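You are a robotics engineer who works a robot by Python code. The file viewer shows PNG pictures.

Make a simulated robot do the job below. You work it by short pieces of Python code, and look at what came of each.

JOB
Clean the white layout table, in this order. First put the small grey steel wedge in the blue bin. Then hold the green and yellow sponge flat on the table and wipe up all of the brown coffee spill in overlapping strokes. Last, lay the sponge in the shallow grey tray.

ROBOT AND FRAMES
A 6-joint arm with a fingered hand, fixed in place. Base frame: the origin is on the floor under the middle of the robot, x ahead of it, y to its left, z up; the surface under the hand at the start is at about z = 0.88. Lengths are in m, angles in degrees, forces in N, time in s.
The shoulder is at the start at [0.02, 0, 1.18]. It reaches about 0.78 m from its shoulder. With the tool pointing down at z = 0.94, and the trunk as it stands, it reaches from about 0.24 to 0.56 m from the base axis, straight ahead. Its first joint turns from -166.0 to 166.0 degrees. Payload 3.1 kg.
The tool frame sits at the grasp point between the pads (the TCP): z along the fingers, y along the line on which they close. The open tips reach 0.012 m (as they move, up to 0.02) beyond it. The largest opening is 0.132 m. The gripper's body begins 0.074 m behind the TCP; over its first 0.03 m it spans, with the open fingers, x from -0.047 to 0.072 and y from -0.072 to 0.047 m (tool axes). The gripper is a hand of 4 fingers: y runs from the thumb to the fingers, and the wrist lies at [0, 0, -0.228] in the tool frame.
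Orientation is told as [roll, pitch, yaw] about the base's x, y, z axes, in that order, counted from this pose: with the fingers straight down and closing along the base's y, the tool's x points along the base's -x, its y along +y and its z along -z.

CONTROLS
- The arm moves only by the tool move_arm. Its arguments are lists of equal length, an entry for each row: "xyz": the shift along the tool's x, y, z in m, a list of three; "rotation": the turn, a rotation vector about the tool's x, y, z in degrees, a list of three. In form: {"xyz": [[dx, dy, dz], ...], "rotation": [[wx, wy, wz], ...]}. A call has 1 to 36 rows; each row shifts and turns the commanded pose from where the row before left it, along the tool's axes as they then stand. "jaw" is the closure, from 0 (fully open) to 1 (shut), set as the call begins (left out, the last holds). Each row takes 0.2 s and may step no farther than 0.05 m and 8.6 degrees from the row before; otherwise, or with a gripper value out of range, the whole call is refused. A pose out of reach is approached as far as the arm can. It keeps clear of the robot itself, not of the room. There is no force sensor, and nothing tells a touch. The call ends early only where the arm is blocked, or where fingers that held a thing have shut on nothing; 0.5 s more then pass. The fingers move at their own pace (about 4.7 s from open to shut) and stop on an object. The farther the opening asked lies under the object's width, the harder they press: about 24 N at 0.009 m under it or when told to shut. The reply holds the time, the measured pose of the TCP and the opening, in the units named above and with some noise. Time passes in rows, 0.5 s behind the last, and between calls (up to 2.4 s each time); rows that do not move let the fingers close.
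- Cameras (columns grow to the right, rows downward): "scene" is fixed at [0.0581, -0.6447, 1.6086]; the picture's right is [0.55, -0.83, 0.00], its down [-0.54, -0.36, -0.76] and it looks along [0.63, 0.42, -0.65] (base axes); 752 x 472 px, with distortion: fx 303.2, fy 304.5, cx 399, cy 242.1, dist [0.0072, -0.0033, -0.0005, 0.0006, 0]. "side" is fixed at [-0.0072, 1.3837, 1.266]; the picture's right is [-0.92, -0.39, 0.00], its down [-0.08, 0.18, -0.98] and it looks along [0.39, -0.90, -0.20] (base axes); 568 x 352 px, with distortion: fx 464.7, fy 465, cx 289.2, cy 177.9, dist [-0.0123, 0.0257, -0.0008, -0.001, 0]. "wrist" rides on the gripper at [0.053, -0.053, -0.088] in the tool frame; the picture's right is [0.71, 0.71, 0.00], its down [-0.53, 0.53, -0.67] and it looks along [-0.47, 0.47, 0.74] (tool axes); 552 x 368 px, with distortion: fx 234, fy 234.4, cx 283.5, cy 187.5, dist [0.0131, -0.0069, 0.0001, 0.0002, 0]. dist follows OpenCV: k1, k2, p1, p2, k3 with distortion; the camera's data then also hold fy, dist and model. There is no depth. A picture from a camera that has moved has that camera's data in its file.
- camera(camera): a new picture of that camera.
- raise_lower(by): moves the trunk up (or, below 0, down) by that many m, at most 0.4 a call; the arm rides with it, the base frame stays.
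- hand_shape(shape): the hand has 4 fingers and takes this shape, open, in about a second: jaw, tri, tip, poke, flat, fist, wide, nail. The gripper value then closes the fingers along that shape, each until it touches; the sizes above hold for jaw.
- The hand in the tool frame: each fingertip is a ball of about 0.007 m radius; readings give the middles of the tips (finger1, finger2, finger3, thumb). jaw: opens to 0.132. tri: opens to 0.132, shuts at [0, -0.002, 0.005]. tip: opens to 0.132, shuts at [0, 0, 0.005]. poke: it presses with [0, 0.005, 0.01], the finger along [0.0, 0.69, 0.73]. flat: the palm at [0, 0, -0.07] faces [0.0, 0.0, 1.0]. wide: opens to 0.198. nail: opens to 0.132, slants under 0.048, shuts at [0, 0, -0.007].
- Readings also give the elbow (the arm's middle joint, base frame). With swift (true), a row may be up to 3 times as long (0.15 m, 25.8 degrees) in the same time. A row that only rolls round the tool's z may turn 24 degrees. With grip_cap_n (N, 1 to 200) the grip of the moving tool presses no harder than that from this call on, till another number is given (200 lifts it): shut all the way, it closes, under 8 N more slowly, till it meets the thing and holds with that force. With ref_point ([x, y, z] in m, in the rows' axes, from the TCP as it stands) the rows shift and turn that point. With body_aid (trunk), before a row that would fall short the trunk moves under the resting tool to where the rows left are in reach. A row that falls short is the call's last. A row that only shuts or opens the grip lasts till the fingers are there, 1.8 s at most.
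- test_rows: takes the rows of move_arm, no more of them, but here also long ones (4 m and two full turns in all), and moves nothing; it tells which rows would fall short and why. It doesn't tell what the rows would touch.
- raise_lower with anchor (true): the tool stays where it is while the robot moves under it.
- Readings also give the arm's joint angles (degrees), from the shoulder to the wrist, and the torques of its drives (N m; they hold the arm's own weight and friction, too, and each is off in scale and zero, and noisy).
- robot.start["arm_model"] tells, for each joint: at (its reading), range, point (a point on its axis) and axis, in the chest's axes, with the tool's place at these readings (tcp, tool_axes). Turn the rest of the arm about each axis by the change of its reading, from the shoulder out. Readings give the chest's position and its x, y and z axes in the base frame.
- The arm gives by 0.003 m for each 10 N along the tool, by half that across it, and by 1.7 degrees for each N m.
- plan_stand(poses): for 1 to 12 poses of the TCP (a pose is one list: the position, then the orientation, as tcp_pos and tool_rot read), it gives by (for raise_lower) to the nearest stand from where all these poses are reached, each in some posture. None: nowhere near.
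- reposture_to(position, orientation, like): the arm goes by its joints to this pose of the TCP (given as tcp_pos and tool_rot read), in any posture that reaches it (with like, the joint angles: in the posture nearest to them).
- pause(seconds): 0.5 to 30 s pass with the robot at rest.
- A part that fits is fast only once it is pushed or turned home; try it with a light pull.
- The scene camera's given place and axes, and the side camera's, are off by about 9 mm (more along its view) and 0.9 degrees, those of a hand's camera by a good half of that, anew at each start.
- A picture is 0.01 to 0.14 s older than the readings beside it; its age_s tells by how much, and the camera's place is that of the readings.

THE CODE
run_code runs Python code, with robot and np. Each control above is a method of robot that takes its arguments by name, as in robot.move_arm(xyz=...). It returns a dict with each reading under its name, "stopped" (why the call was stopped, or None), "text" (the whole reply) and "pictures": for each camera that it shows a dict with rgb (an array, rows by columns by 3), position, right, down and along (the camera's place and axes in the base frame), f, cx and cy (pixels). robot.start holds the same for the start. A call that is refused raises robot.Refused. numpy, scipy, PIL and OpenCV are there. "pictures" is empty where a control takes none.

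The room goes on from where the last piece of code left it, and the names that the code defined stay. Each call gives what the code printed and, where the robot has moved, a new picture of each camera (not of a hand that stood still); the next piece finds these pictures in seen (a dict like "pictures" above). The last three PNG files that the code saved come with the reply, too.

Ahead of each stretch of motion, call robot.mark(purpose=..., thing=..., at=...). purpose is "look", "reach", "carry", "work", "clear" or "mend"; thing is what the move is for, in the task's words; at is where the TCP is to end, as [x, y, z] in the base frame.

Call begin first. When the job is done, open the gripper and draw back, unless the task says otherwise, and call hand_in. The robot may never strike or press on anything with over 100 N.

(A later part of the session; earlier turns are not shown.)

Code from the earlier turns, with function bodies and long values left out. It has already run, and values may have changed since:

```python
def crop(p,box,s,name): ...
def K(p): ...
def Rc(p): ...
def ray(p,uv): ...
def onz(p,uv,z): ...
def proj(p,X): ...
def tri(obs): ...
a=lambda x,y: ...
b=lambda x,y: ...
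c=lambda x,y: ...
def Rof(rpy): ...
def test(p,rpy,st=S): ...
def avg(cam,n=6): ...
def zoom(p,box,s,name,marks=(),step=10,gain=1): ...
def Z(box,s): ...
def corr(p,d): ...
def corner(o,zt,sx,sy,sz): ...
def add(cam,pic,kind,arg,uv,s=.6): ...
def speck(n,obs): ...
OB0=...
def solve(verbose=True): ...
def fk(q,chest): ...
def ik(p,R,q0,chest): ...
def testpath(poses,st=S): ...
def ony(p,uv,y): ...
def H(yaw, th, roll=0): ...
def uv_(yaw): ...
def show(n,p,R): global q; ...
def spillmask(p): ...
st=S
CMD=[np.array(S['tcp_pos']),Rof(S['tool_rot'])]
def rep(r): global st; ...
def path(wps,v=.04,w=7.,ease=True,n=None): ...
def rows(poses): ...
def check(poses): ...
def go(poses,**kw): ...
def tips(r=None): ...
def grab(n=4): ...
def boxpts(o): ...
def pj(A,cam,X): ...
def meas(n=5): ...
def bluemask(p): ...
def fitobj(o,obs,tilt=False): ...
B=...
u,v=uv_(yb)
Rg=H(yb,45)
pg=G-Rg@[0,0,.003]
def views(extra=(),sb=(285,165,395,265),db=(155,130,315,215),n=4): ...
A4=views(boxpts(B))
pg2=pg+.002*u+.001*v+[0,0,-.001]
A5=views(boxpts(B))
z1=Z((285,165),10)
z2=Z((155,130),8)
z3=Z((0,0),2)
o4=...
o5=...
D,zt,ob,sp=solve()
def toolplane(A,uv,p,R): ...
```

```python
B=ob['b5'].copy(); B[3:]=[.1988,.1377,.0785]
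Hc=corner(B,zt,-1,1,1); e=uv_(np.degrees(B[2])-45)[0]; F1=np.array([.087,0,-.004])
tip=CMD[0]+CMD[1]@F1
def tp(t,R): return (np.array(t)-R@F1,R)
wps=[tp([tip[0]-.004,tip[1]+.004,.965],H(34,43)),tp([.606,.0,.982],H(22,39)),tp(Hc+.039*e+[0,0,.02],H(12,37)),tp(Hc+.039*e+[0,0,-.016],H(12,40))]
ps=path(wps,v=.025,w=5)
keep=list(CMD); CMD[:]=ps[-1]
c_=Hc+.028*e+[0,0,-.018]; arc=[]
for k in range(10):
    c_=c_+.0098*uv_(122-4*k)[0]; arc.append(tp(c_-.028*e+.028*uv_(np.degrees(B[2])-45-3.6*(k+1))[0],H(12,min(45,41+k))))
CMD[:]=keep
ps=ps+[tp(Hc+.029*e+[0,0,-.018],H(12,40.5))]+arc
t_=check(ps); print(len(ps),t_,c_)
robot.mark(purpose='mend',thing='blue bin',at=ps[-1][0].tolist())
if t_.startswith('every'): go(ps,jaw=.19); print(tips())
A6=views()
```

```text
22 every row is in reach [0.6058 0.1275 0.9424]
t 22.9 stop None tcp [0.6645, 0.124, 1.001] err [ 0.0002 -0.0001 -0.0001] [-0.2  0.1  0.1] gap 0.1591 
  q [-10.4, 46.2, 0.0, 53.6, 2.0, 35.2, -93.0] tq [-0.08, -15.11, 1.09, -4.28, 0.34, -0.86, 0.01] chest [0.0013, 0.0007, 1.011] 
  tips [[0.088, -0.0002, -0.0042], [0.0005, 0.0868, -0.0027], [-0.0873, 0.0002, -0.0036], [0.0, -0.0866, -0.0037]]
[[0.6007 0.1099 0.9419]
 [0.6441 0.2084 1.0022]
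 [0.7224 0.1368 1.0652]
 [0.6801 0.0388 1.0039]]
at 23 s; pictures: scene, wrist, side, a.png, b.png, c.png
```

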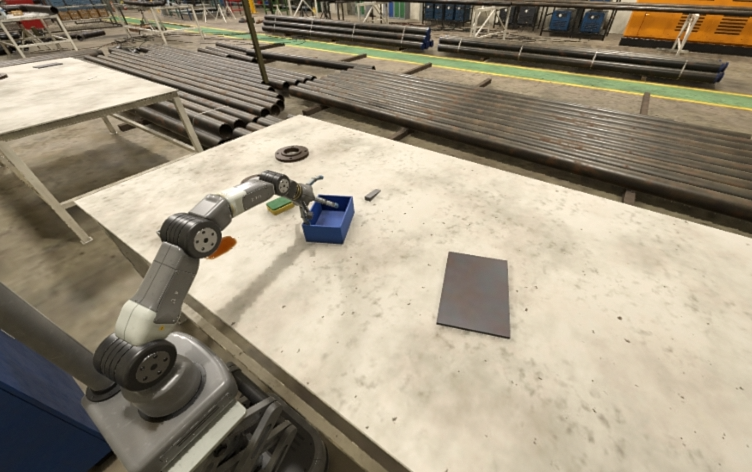

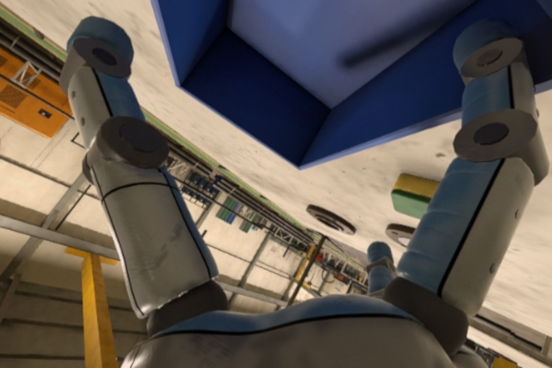

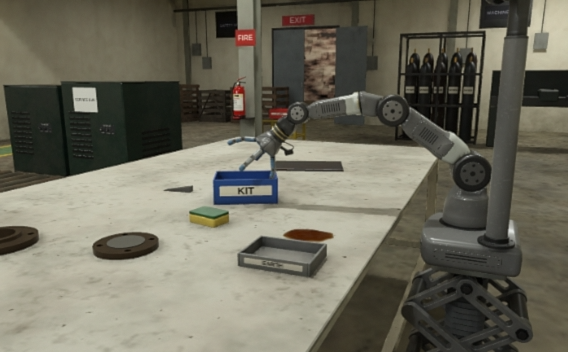

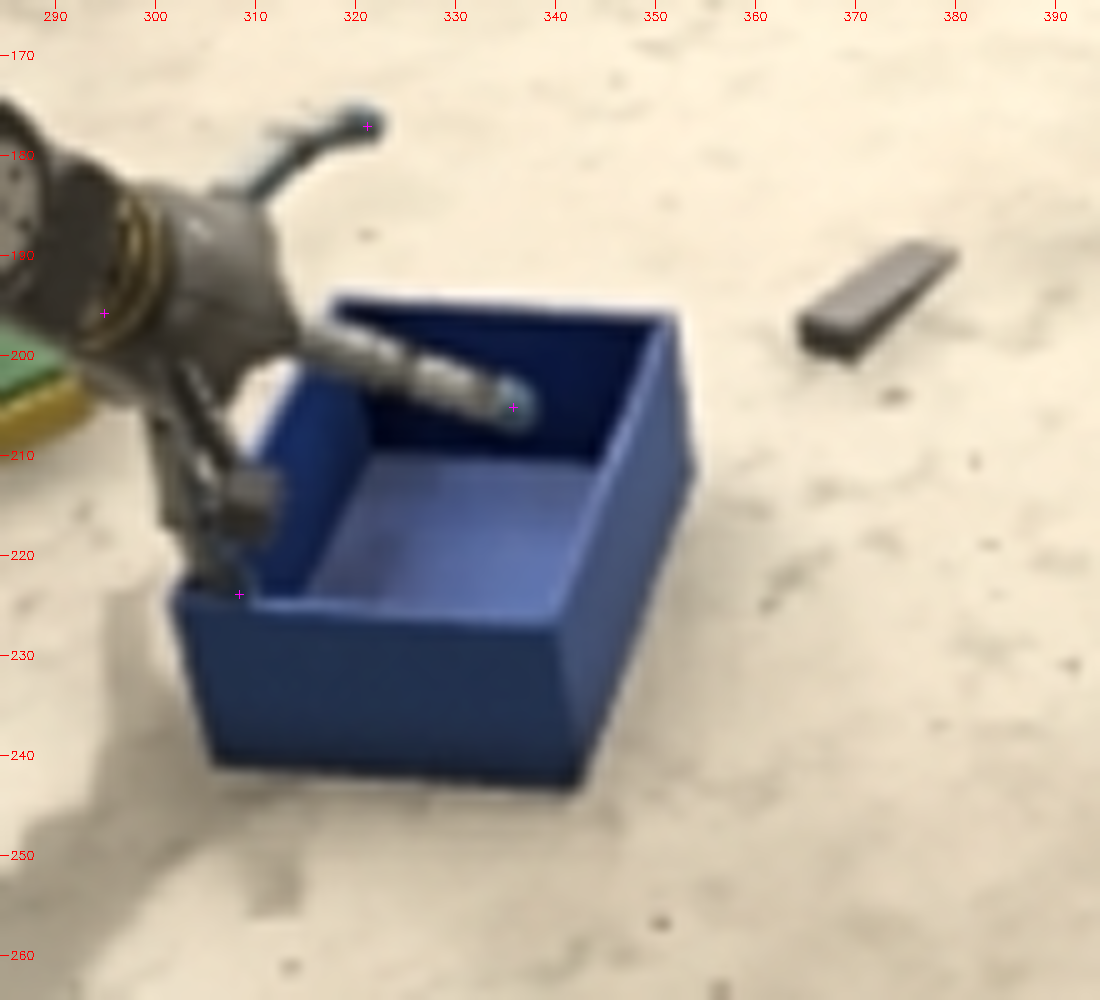

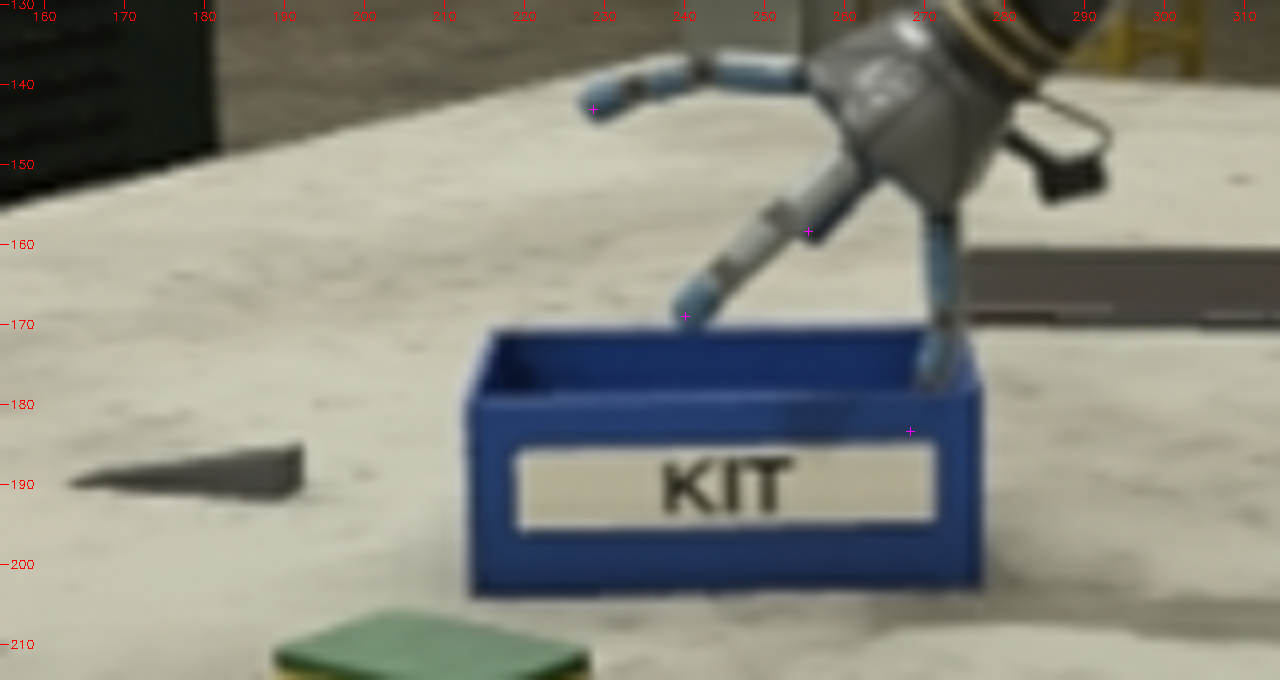

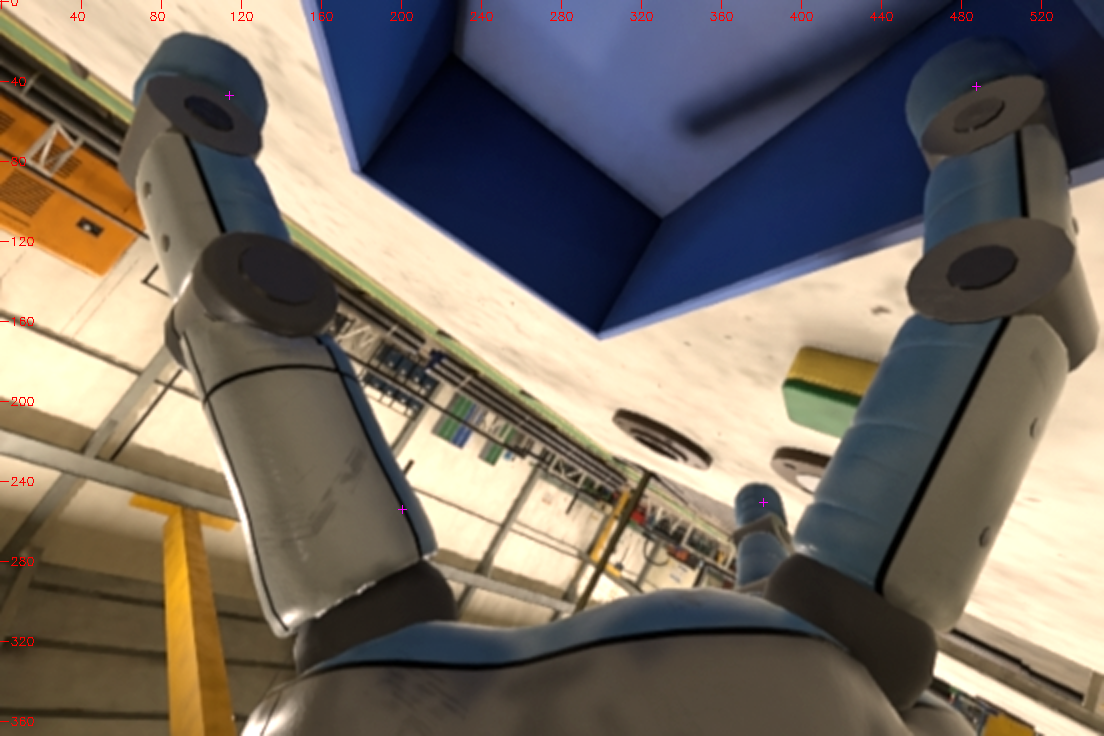

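```python
def mk(A,sc=(),sd=(),wr=()):
    return [(A,'scene',k,z1(*uv)) for k,uv in sc]+[(A,'side',k,z2(*uv)) for k,uv in sd]+[(A,'wrist',k,z3(*uv)) for k,uv in wr]
B=fitobj(B,mk(A6,[((1,-1,1),(677,312)),((1,1,1),(334,293)),((-1,-1,1),(557,629)),((-1,-1,0),(581,793)),((-1,1,0),(212,767)),((-1,1,1),(166,600)),((1,-1,0),(701,474))],
 [((1,-1,1),(492,328)),((1,1,1),(465,402)),((1,1,0),(471,599)),((-1,1,0),(985,588)),((-1,1,1),(984,392))],[((1,-1,1),(352,171)),((1,1,1),(599,339))]))
yb=np.degrees(B[2]); u,v=uv_(yb); Rg=H(yb,45)
G=np.array([B[0],B[1],zt+.0715])-u*(B[3]/2-.013); pg=G-Rg@[0,0,.0015]
tip=CMD[0]+CMD[1]@F1; tg=pg+Rg@F1
wps=[tp(tip+[0,-.003,.037],H(13,45)),tp(np.r_[tg[:2]+[0,.006],.974],H(yb-2,45)),tp(tg+[0,0,.02],Rg)]
ps=path(wps,v=.025,w=5)+[(pg+[0,0,.01],Rg),(pg,Rg)]
t_=check(ps); print(len(ps),t_,pg)
robot.mark(purpose='reach',thing='blue bin',at=pg.tolist())
if t_.startswith('every'): go(ps); print(tips())
def inbin(B):
    u,v=uv_(np.degrees(B[2])); T=tips()-[B[0],B[1],zt]; return np.c_[T@u+B[3]/2,T@v,T[:,2]]
print(inbin(B))
A7=views(boxpts(B))
```

```text
fit [0.6898 0.0928] yaw 27.4  res [ 0.2  0.2  1.   0.1 -0.7 -0.7 -0.   0.3  0.3  0.3  0.4 -0.2 -0.5  0.3 -0.1  0.2 -0.2 -0.4  0.1 -0.1  0.1 -0.2  0.  -0.3 -0.1 -0.   0.4  0.9]
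11 every row is in reach [0.6122 0.0525 0.9545]
t 25.6 stop None tcp [0.6116, 0.052, 0.955] err [-0.0006 -0.0005  0.0005] [ 0.1  0.2 -0.1] gap 0.1586 
  q [2.9, 37.0, 0.0, 79.9, 45.2, 30.2, -153.4] tq [0.25, -13.94, 1.1, -4.29, 0.34, -0.57, -0.07] chest [0.0011, 0.0005, 1.011] 
  tips [[0.087, 0.0001, -0.0035], [0.0005, 0.0868, -0.0027], [-0.0873, 0.0002, -0.0036], [0.0, -0.0866, -0.0037]]
[[ 0.5546  0.0228  0.8961]
 [ 0.5697  0.1281  0.9568]
 [ 0.6643  0.0793  1.0192]
 [ 0.6491 -0.0261  0.9574]]
[[-0.0529  0.0002  0.0141]
 [ 0.0091  0.0867  0.0748]
 [ 0.0705 -0.0002  0.1372]
 [ 0.0084 -0.0867  0.0755]]
at 26 s; pictures: scene, wrist, side, a.png, b.png, c.png
```

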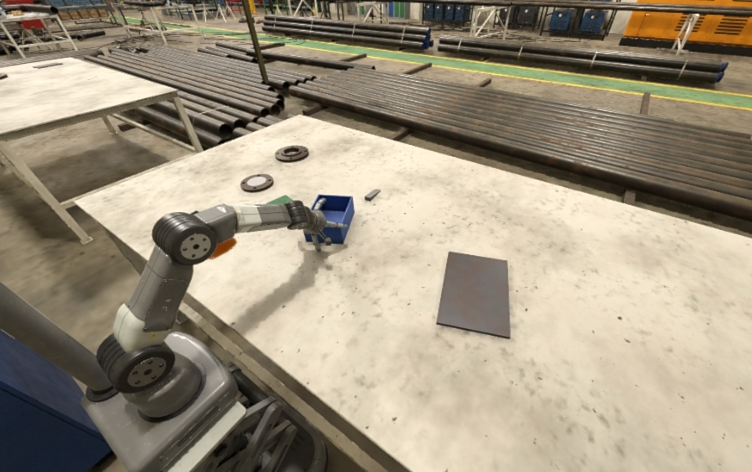

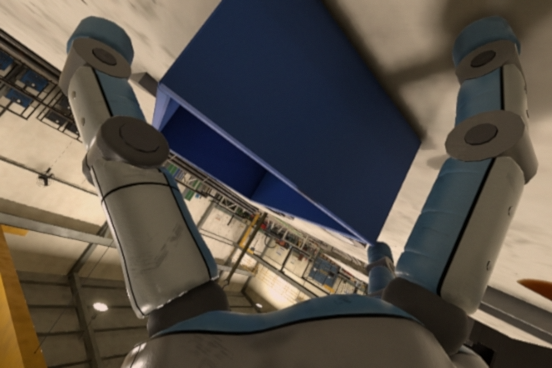

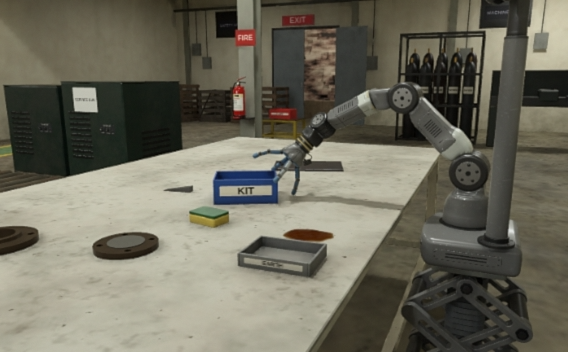

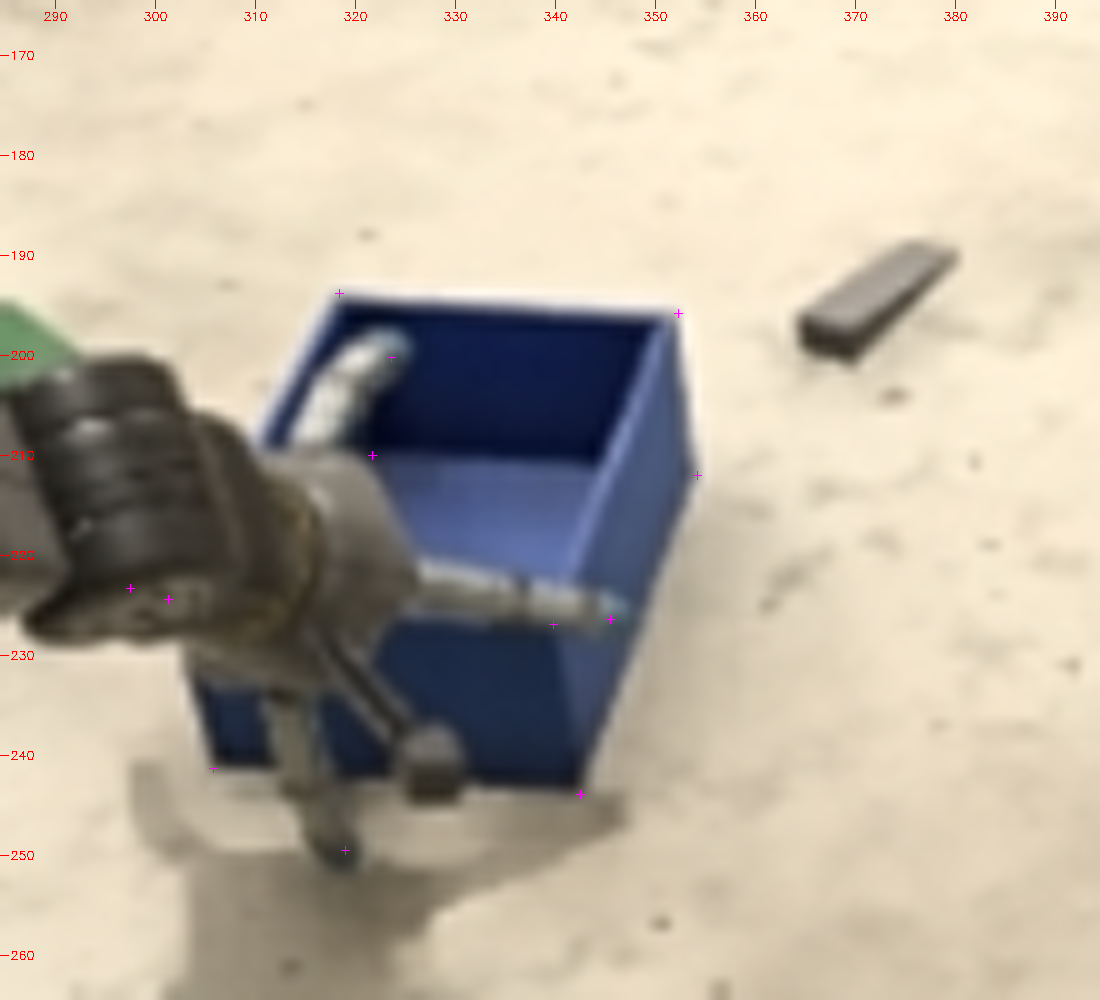

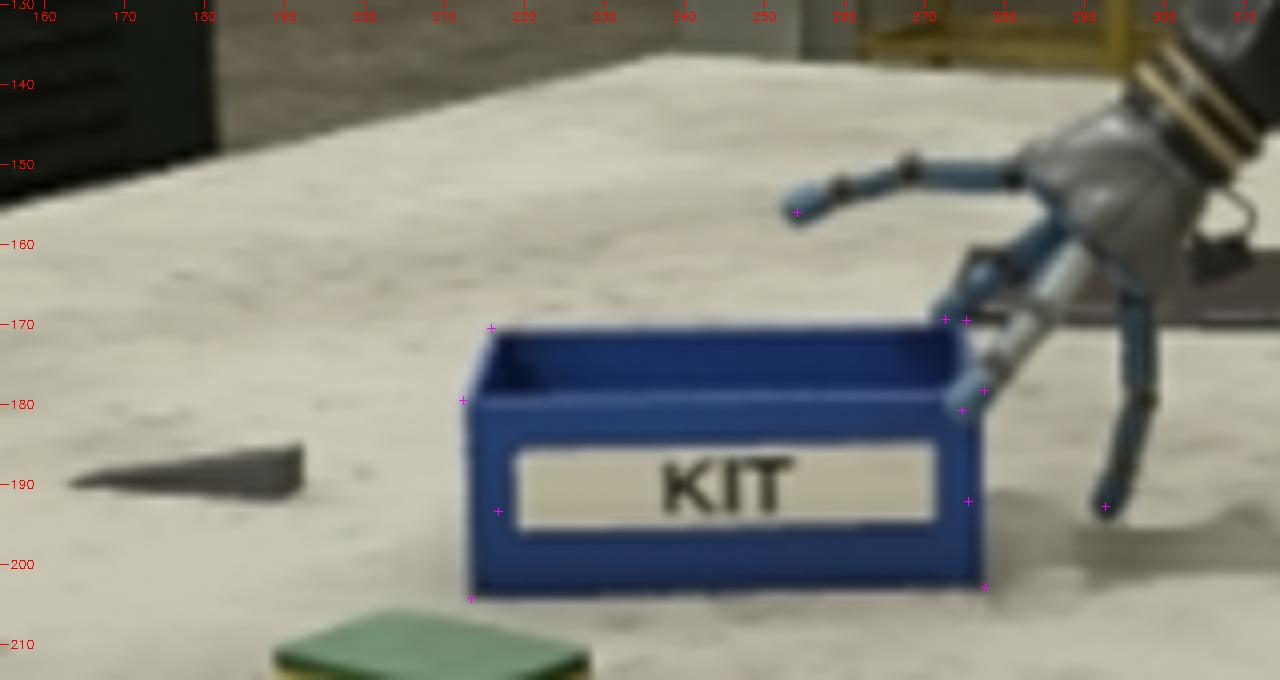

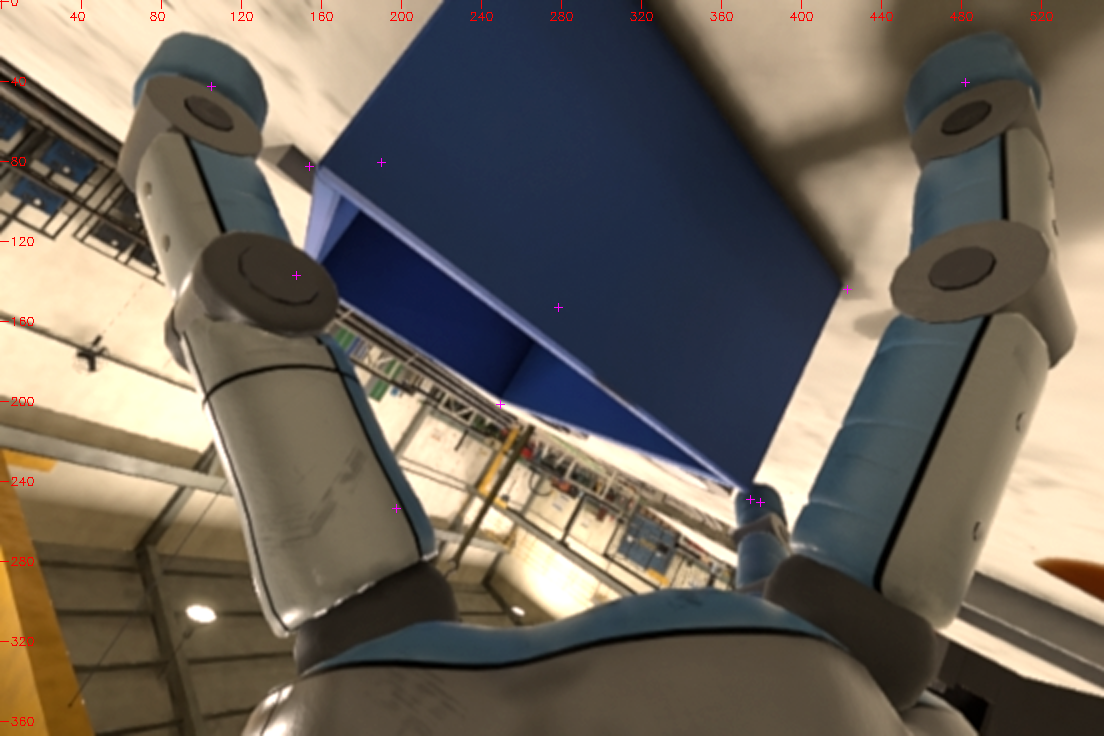

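```python
pg2=pg+.002*u+[0,0,-.003]
go([(pg2,Rg)]*3,jaw=.34,grip_cap_n=7); print(inbin(B)); print(st['text'])
A8=views(boxpts(B))
```

```text
t 26.6 stop None tcp [0.6132, 0.0528, 0.9532] err [-0.0008 -0.0006  0.0017] [ 0.1  0.2 -0. ] gap 0.1355 
  q [2.8, 37.6, 0.0, 79.3, 45.1, 30.2, -153.1] tq [0.22, -12.28, 1.1, -3.35, 0.09, -0.16, -0.01] chest [0.0016, -0.0002, 1.0109] 
  tips [[0.0644, -0.0003, 0.0082], [-0.0003, 0.0762, 0.0028], [-0.0614, 0.0002, 0.0093], [0.0005, -0.0764, 0.0025]]
[[-0.0269 -0.0003  0.02  ]
 [ 0.0152  0.076   0.0698]
 [ 0.063  -0.0001  0.108 ]
 [ 0.0143 -0.0766  0.0689]]
clock: 26.6
tcp_pos: [0.6132, 0.0528, 0.9532]
tool_rot: [0.3, -44.9, 27.2]
finger_gap: 0.1355
shape: wide
fingertips: [[0.0644, -0.0003, 0.0082], [-0.0003, 0.0762, 0.0028], [-0.0614, 0.0002, 0.0093], [0.0005, -0.0764, 0.0025]]
joint angles: [2.8, 37.6, 0.0, 79.3, 45.1, 30.2, -153.1]
joint torques: [0.22, -12.28, 1.1, -3.35, 0.09, -0.16, -0.01]
elbow: [0.2145, -0.0109, 1.2077]
joints allow a turn about the tool's z of: [320.0, -20.0]
trunk travel left (down, up): [-0.135, 0.251]
chest position: [0.0016, -0.0002, 1.0109]
chest axes: [[1.0, 0.0, -0.0011], [0.0, 1.0, -0.0006], [0.0011, 0.0006, 1.0]]
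at 27 s; pictures: scene, wrist, side, a.png, b.png, c.png
```

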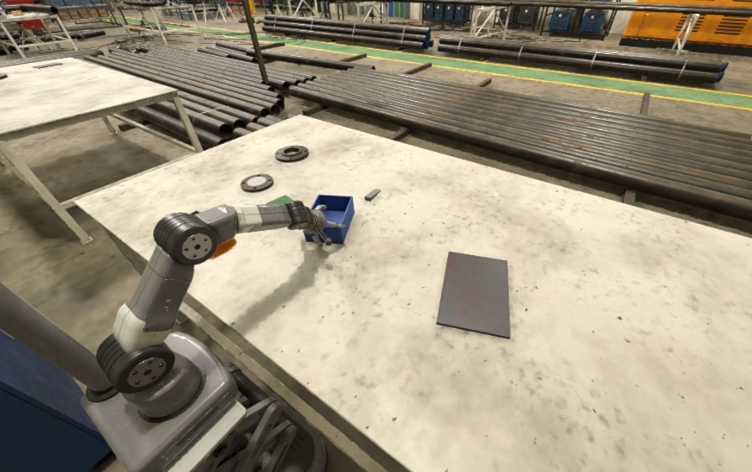

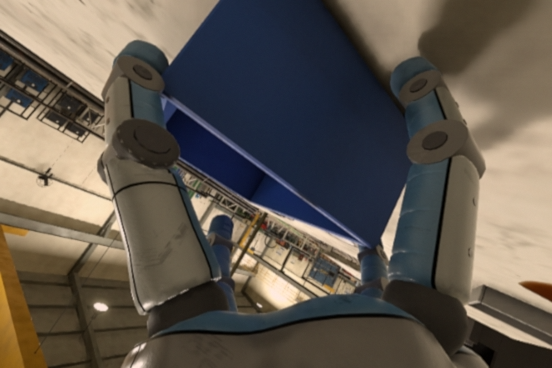

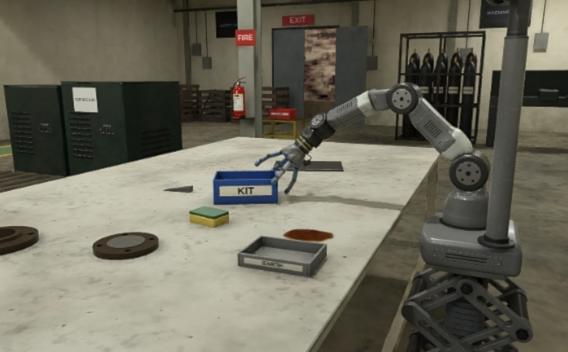

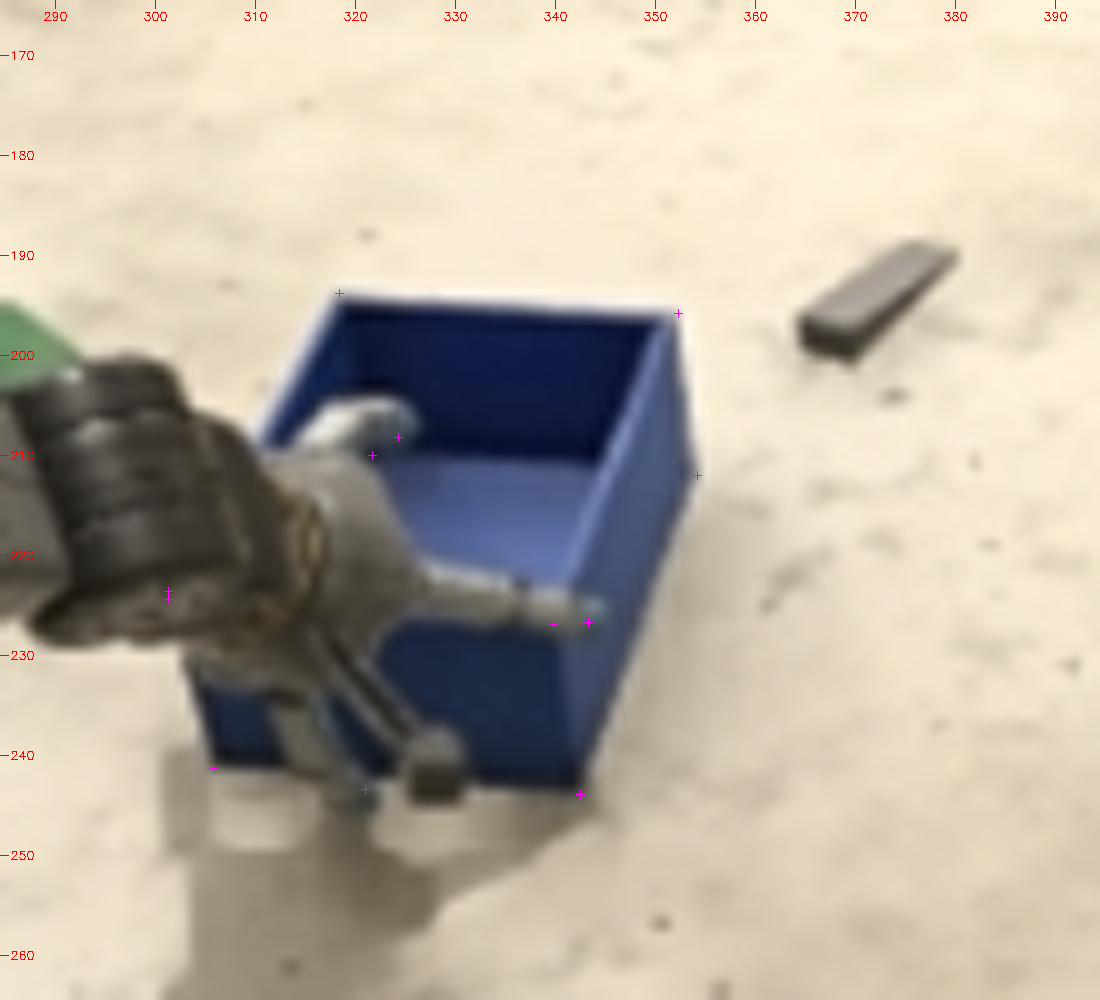

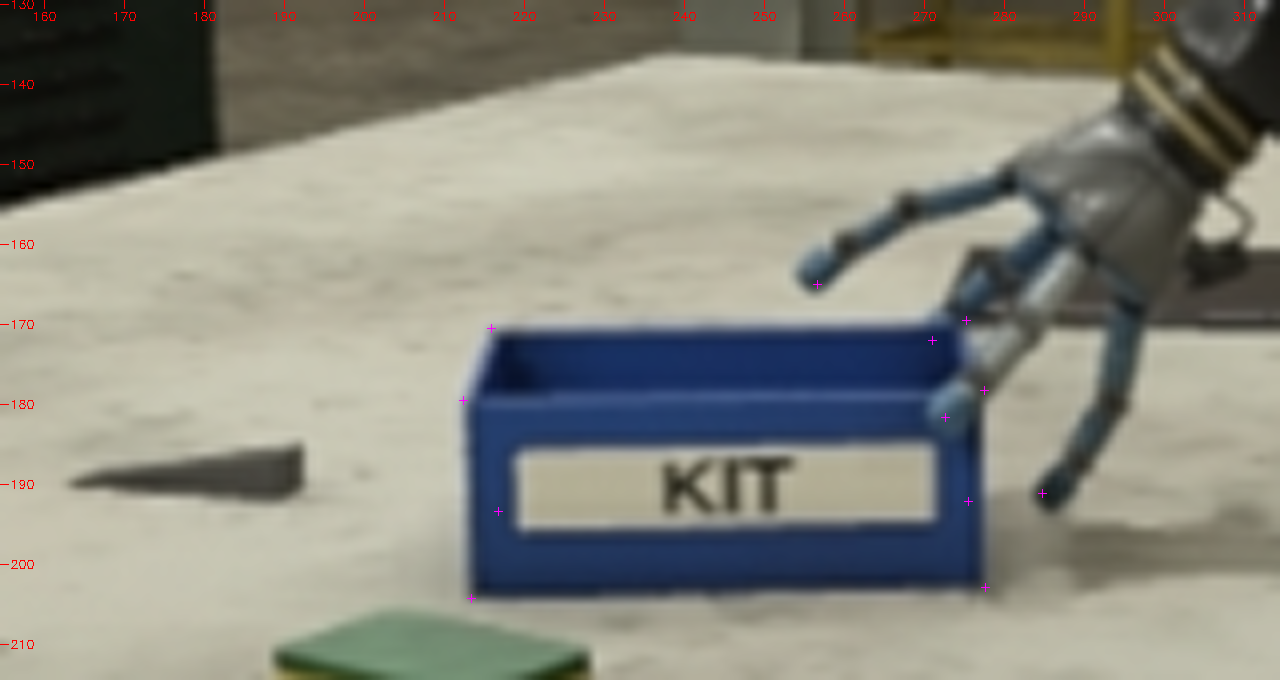

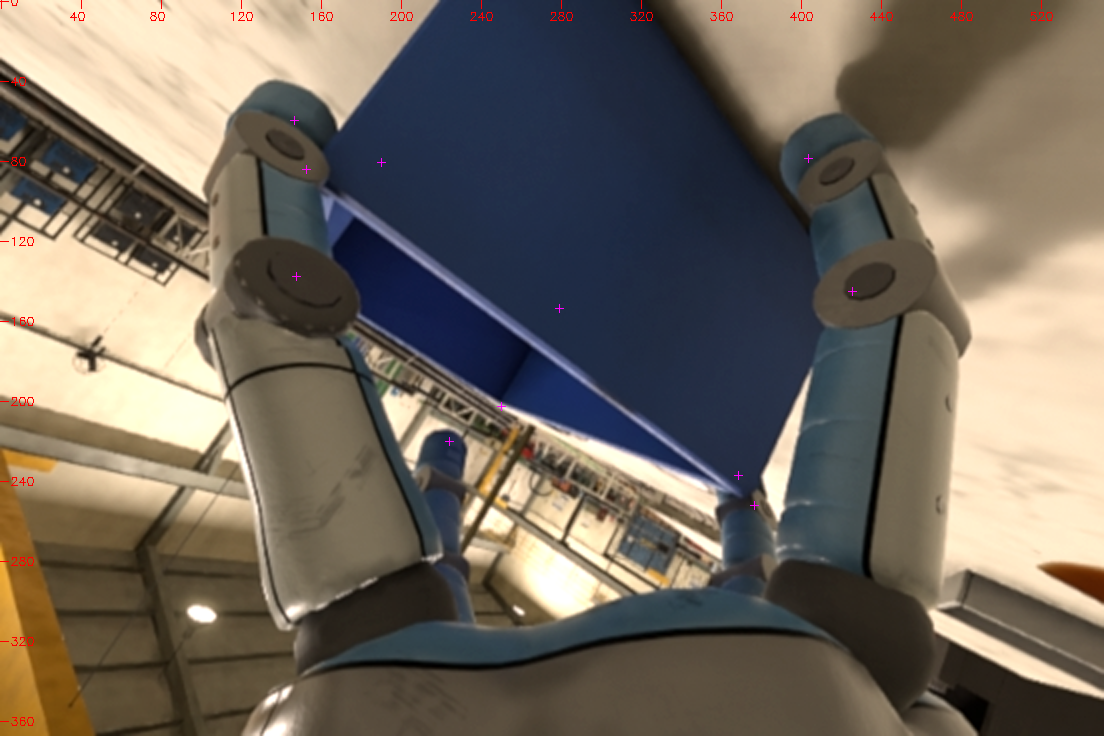

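```python
PIV=np.array([0,0,-.001])
u,v=uv_(np.degrees(B[2])); pv=CMD[0]+CMD[1]@PIV; C=corner(B,zt,1,-1,0)
GU,GV,GZ=(C-pv)@u,(C-pv)@v,pv[2]; print(GU,GV,GZ,C)
def hold(C,yaw,th,dz=0):
    u,v=uv_(yaw); R=H(yaw,th); p=np.r_[C[:2],GZ+dz]-GU*u-GV*v
    return (p-R@PIV,R)
def lin(a_,b_,n,ease=True):
    wt=np.ones(n)
    if ease: wt[0]=wt[-1]=.5
    return [np.array(a_,float)+(np.array(b_,float)-np.array(a_,float))*t for t in np.cumsum(wt)/wt.sum()]
K0=[C[0],C[1],yb,45,0]; K1=[.85,.105,8,35,.002]
ps=[hold(k[:2],*k[2:]) for k in lin(K0,K1,11)]
ch=np.array(st['chest position']); q=np.array(st['joint angles'])
for p_ in ps[::2]: show('',*p_)
t_=check(ps); print(len(ps),t_)
robot.mark(purpose='carry',thing='blue bin',at=ps[-1][0].tolist())
if t_.startswith('every'): go(ps)
def binat(k):
    u,v=uv_(k[2]); c_=np.r_[k[:2],0]-u*B[3]/2+v*B[4]/2; return np.r_[c_[:2],np.radians(k[2]),B[3:]]
A9=views(boxpts(binat(K1)),sb=(280,150,390,250))
```

```text
0.18556776695296642 -0.06885000000000001 0.9522028213681356 [0.8098 0.0775 0.8819]
 [0.6156 0.0581 0.9516] d 0.460 [   2.   38.    0.   80.   46.   28. -153.] 0.0
 [0.6227 0.077  0.952 ] d 0.457 [  -2.   38.    0.   81.   46.   21. -148.] 0.0
 [0.6308 0.0959 0.9525] d 0.456 [  -5.   38.    0.   82.   42.   15. -139.] 0.0
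 [0.6397 0.1147 0.9529] d 0.460 [  -9.   40.    0.   80.   27.   10. -121.] 0.0
 [0.6495 0.1335 0.9533] d 0.466 [-13.  42.   0.  78. -12.   7. -77.] 0.0
 [0.6575 0.1475 0.9536] d 0.474 [-15.  44.   0.  75. -44.   9. -42.] 0.0
11 every row is in reach
t 29.4 stop None tcp [0.6571, 0.1463, 0.9563] err [-0.0004 -0.0012  0.0027] [-0.   0.1 -0.1] gap 0.1319 
  q [-14.9, 43.5, 0.0, 75.0, -40.4, 8.9, -45.9] tq [-0.69, -11.96, 1.01, -2.72, 0.04, -0.77, 0.07] chest [0.0012, -0.0001, 1.0109] 
  tips [[0.073, -0.0003, 0.0046], [0.0004, 0.0772, 0.0023], [-0.0693, -0.0001, 0.0064], [0.0, -0.0793, 0.0023]]
at 29 s; pictures: scene, wrist, side, a.png, b.png, c.png
```

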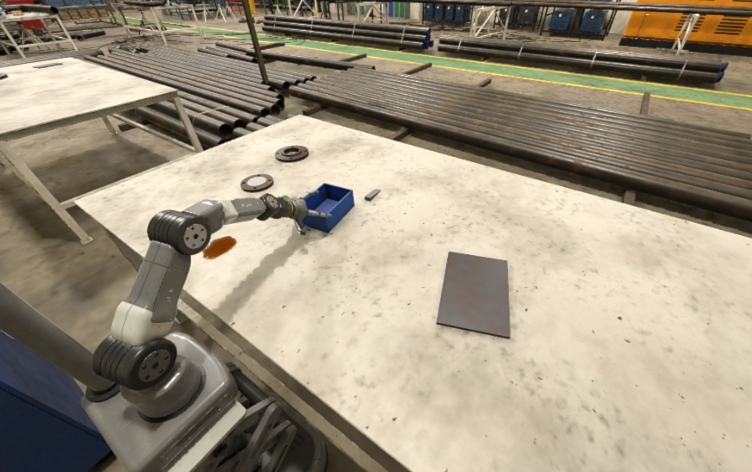

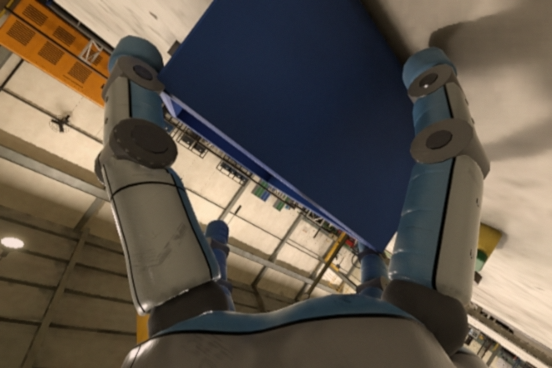

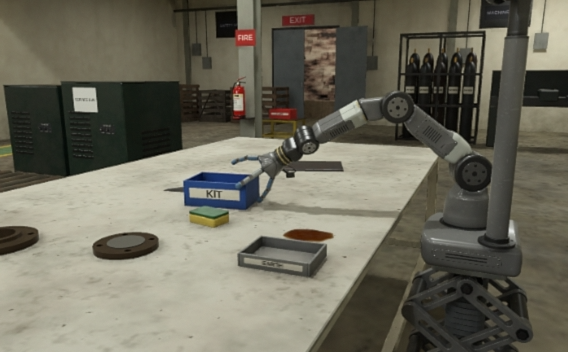

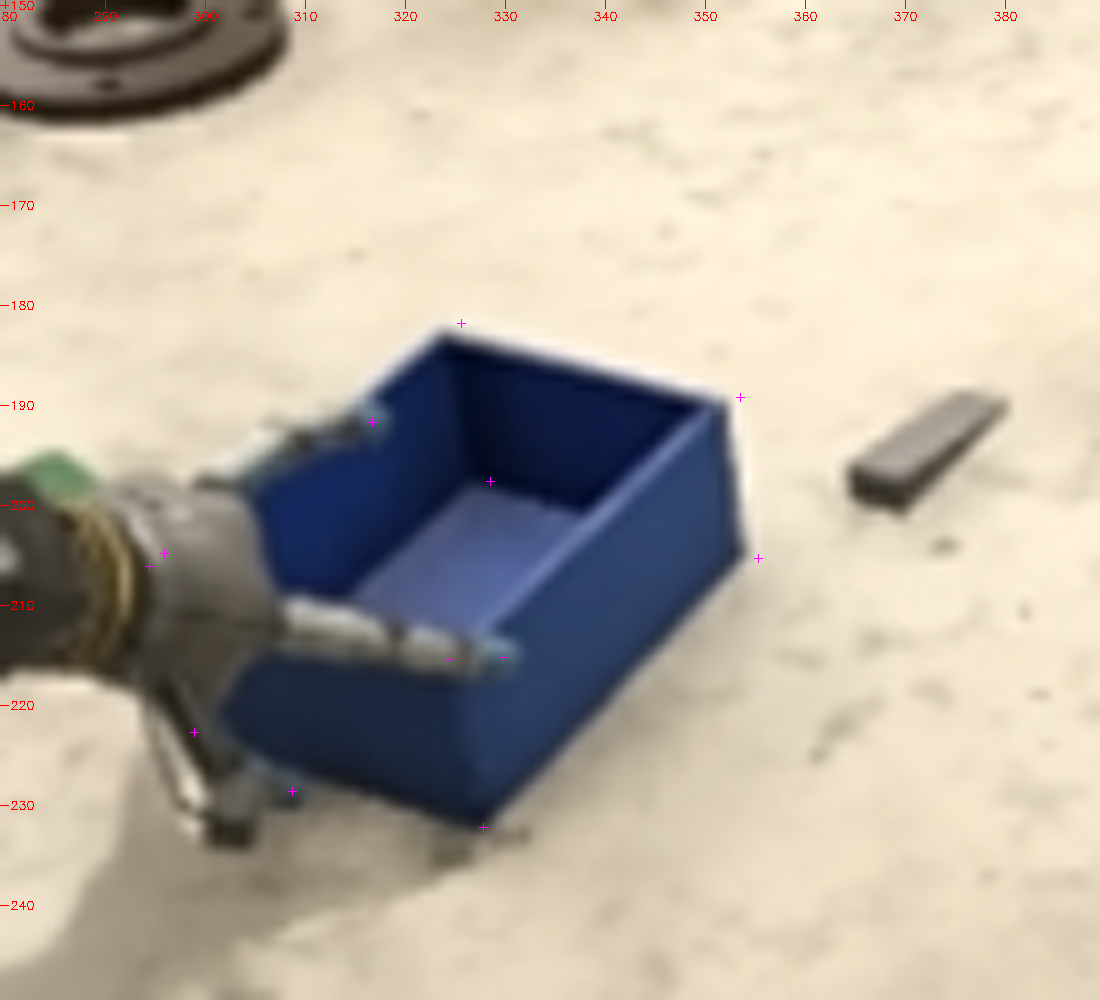

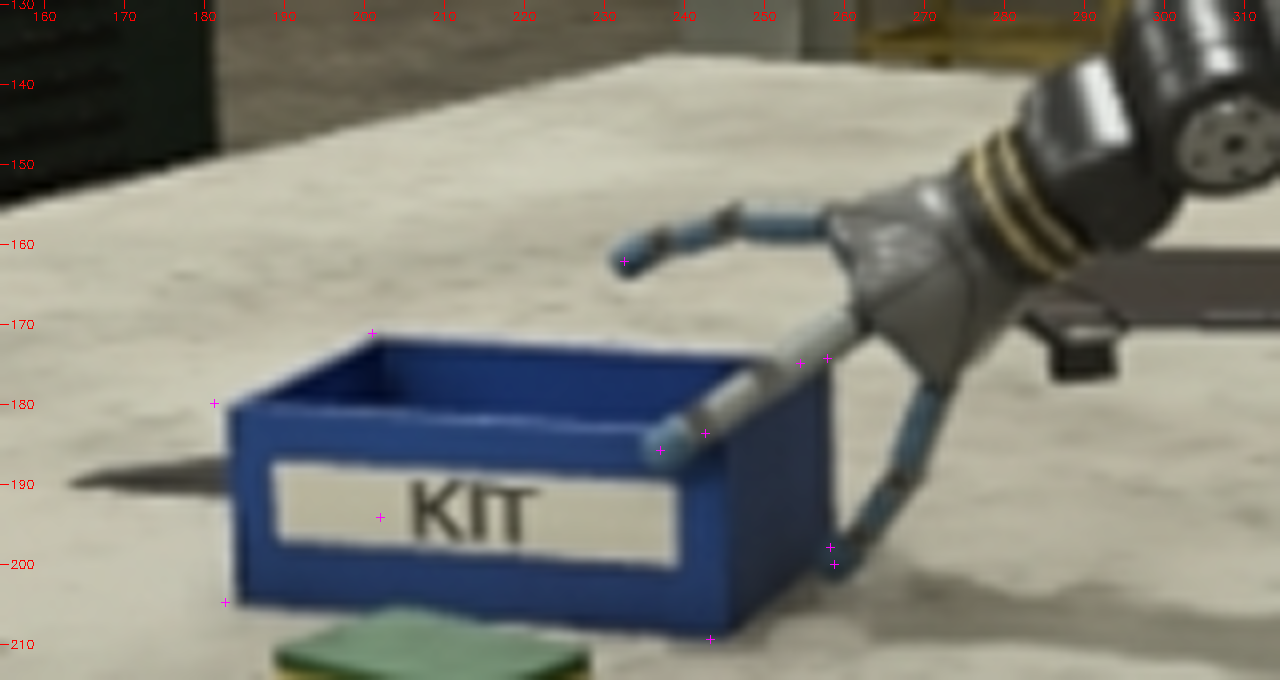

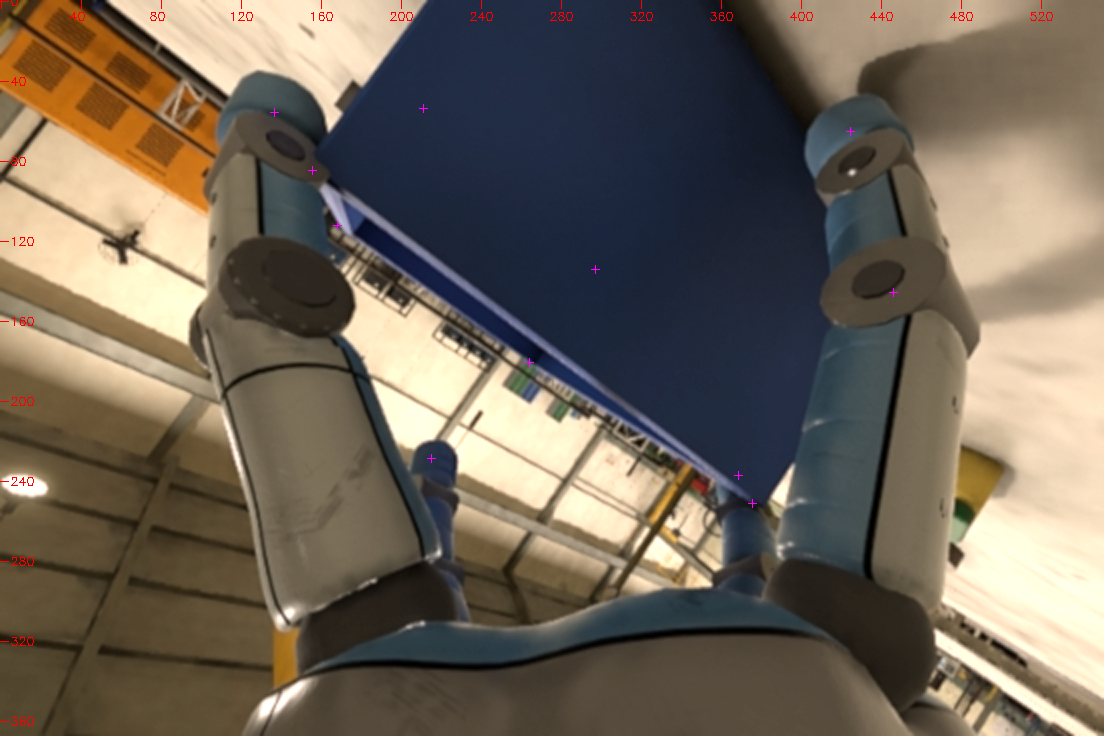

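```python
z1=Z((280,150),10)
B=fitobj(B,mk(A9,[((1,-1,1),(727,400)),((1,1,1),(441,326)),((-1,-1,0),(480,832)),((1,-1,0),(746,557))],
 [((1,-1,1),(382,334)),((1,1,1),(226,408)),((1,1,0),(236,606)),((-1,1,0),(728,638)),((-1,-1,0),(837,547))],[((-1,1,1),(760,507))]))
print(inbin(B)); print(st['text'])
print(corner(B,zt,1,-1,0))
zoom(A9['wrist'],(100,20,220,130),8,'a.png',gain=1.6)
zoom(A8['wrist'],(100,20,220,130),8,'b.png',gain=1.6)
zoom(A9['wrist'],(330,210,420,300),8,'c.png',gain=1.8)
```

```text
fit [0.7376 0.1594] yaw 9.5  res [ 0.5 -0.2  1.   0.4  0.6  0.1  0.5  0.5 -1.4  0.3 -0.2 -0.4 -0.1 -0.   0.   0.2  0.1 -0.   1.1  0.9]
[[-0.0204  0.0011  0.012 ]
 [ 0.0216  0.0775  0.0727]
 [ 0.0629 -0.001   0.1274]
 [ 0.0175 -0.079   0.073 ]]
clock: 29.4
tcp_pos: [0.6571, 0.1463, 0.9563]
tool_rot: [0.0, -54.9, 7.9]
finger_gap: 0.1319
shape: wide
fingertips: [[0.073, -0.0003, 0.0046], [0.0004, 0.0772, 0.0023], [-0.0693, -0.0001, 0.0064], [0.0, -0.0793, 0.0023]]
joint angles: [-14.9, 43.5, 0.0, 75.0, -40.4, 8.9, -45.9]
joint torques: [-0.69, -11.96, 1.01, -2.72, 0.04, -0.77, 0.07]
elbow: [0.223, 0.0549, 1.1849]
joints allow a turn about the tool's z of: [220.0, -130.0]
trunk travel left (down, up): [-0.135, 0.251]
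chest position: [0.0012, -0.0001, 1.0109]
chest axes: [[1.0, 0.0, -0.0006], [0.0, 1.0, -0.0007], [0.0006, 0.0007, 1.0]]
[0.847  0.1078 0.8819]
at 29 s; pictures: a.png, b.png, c.png
```

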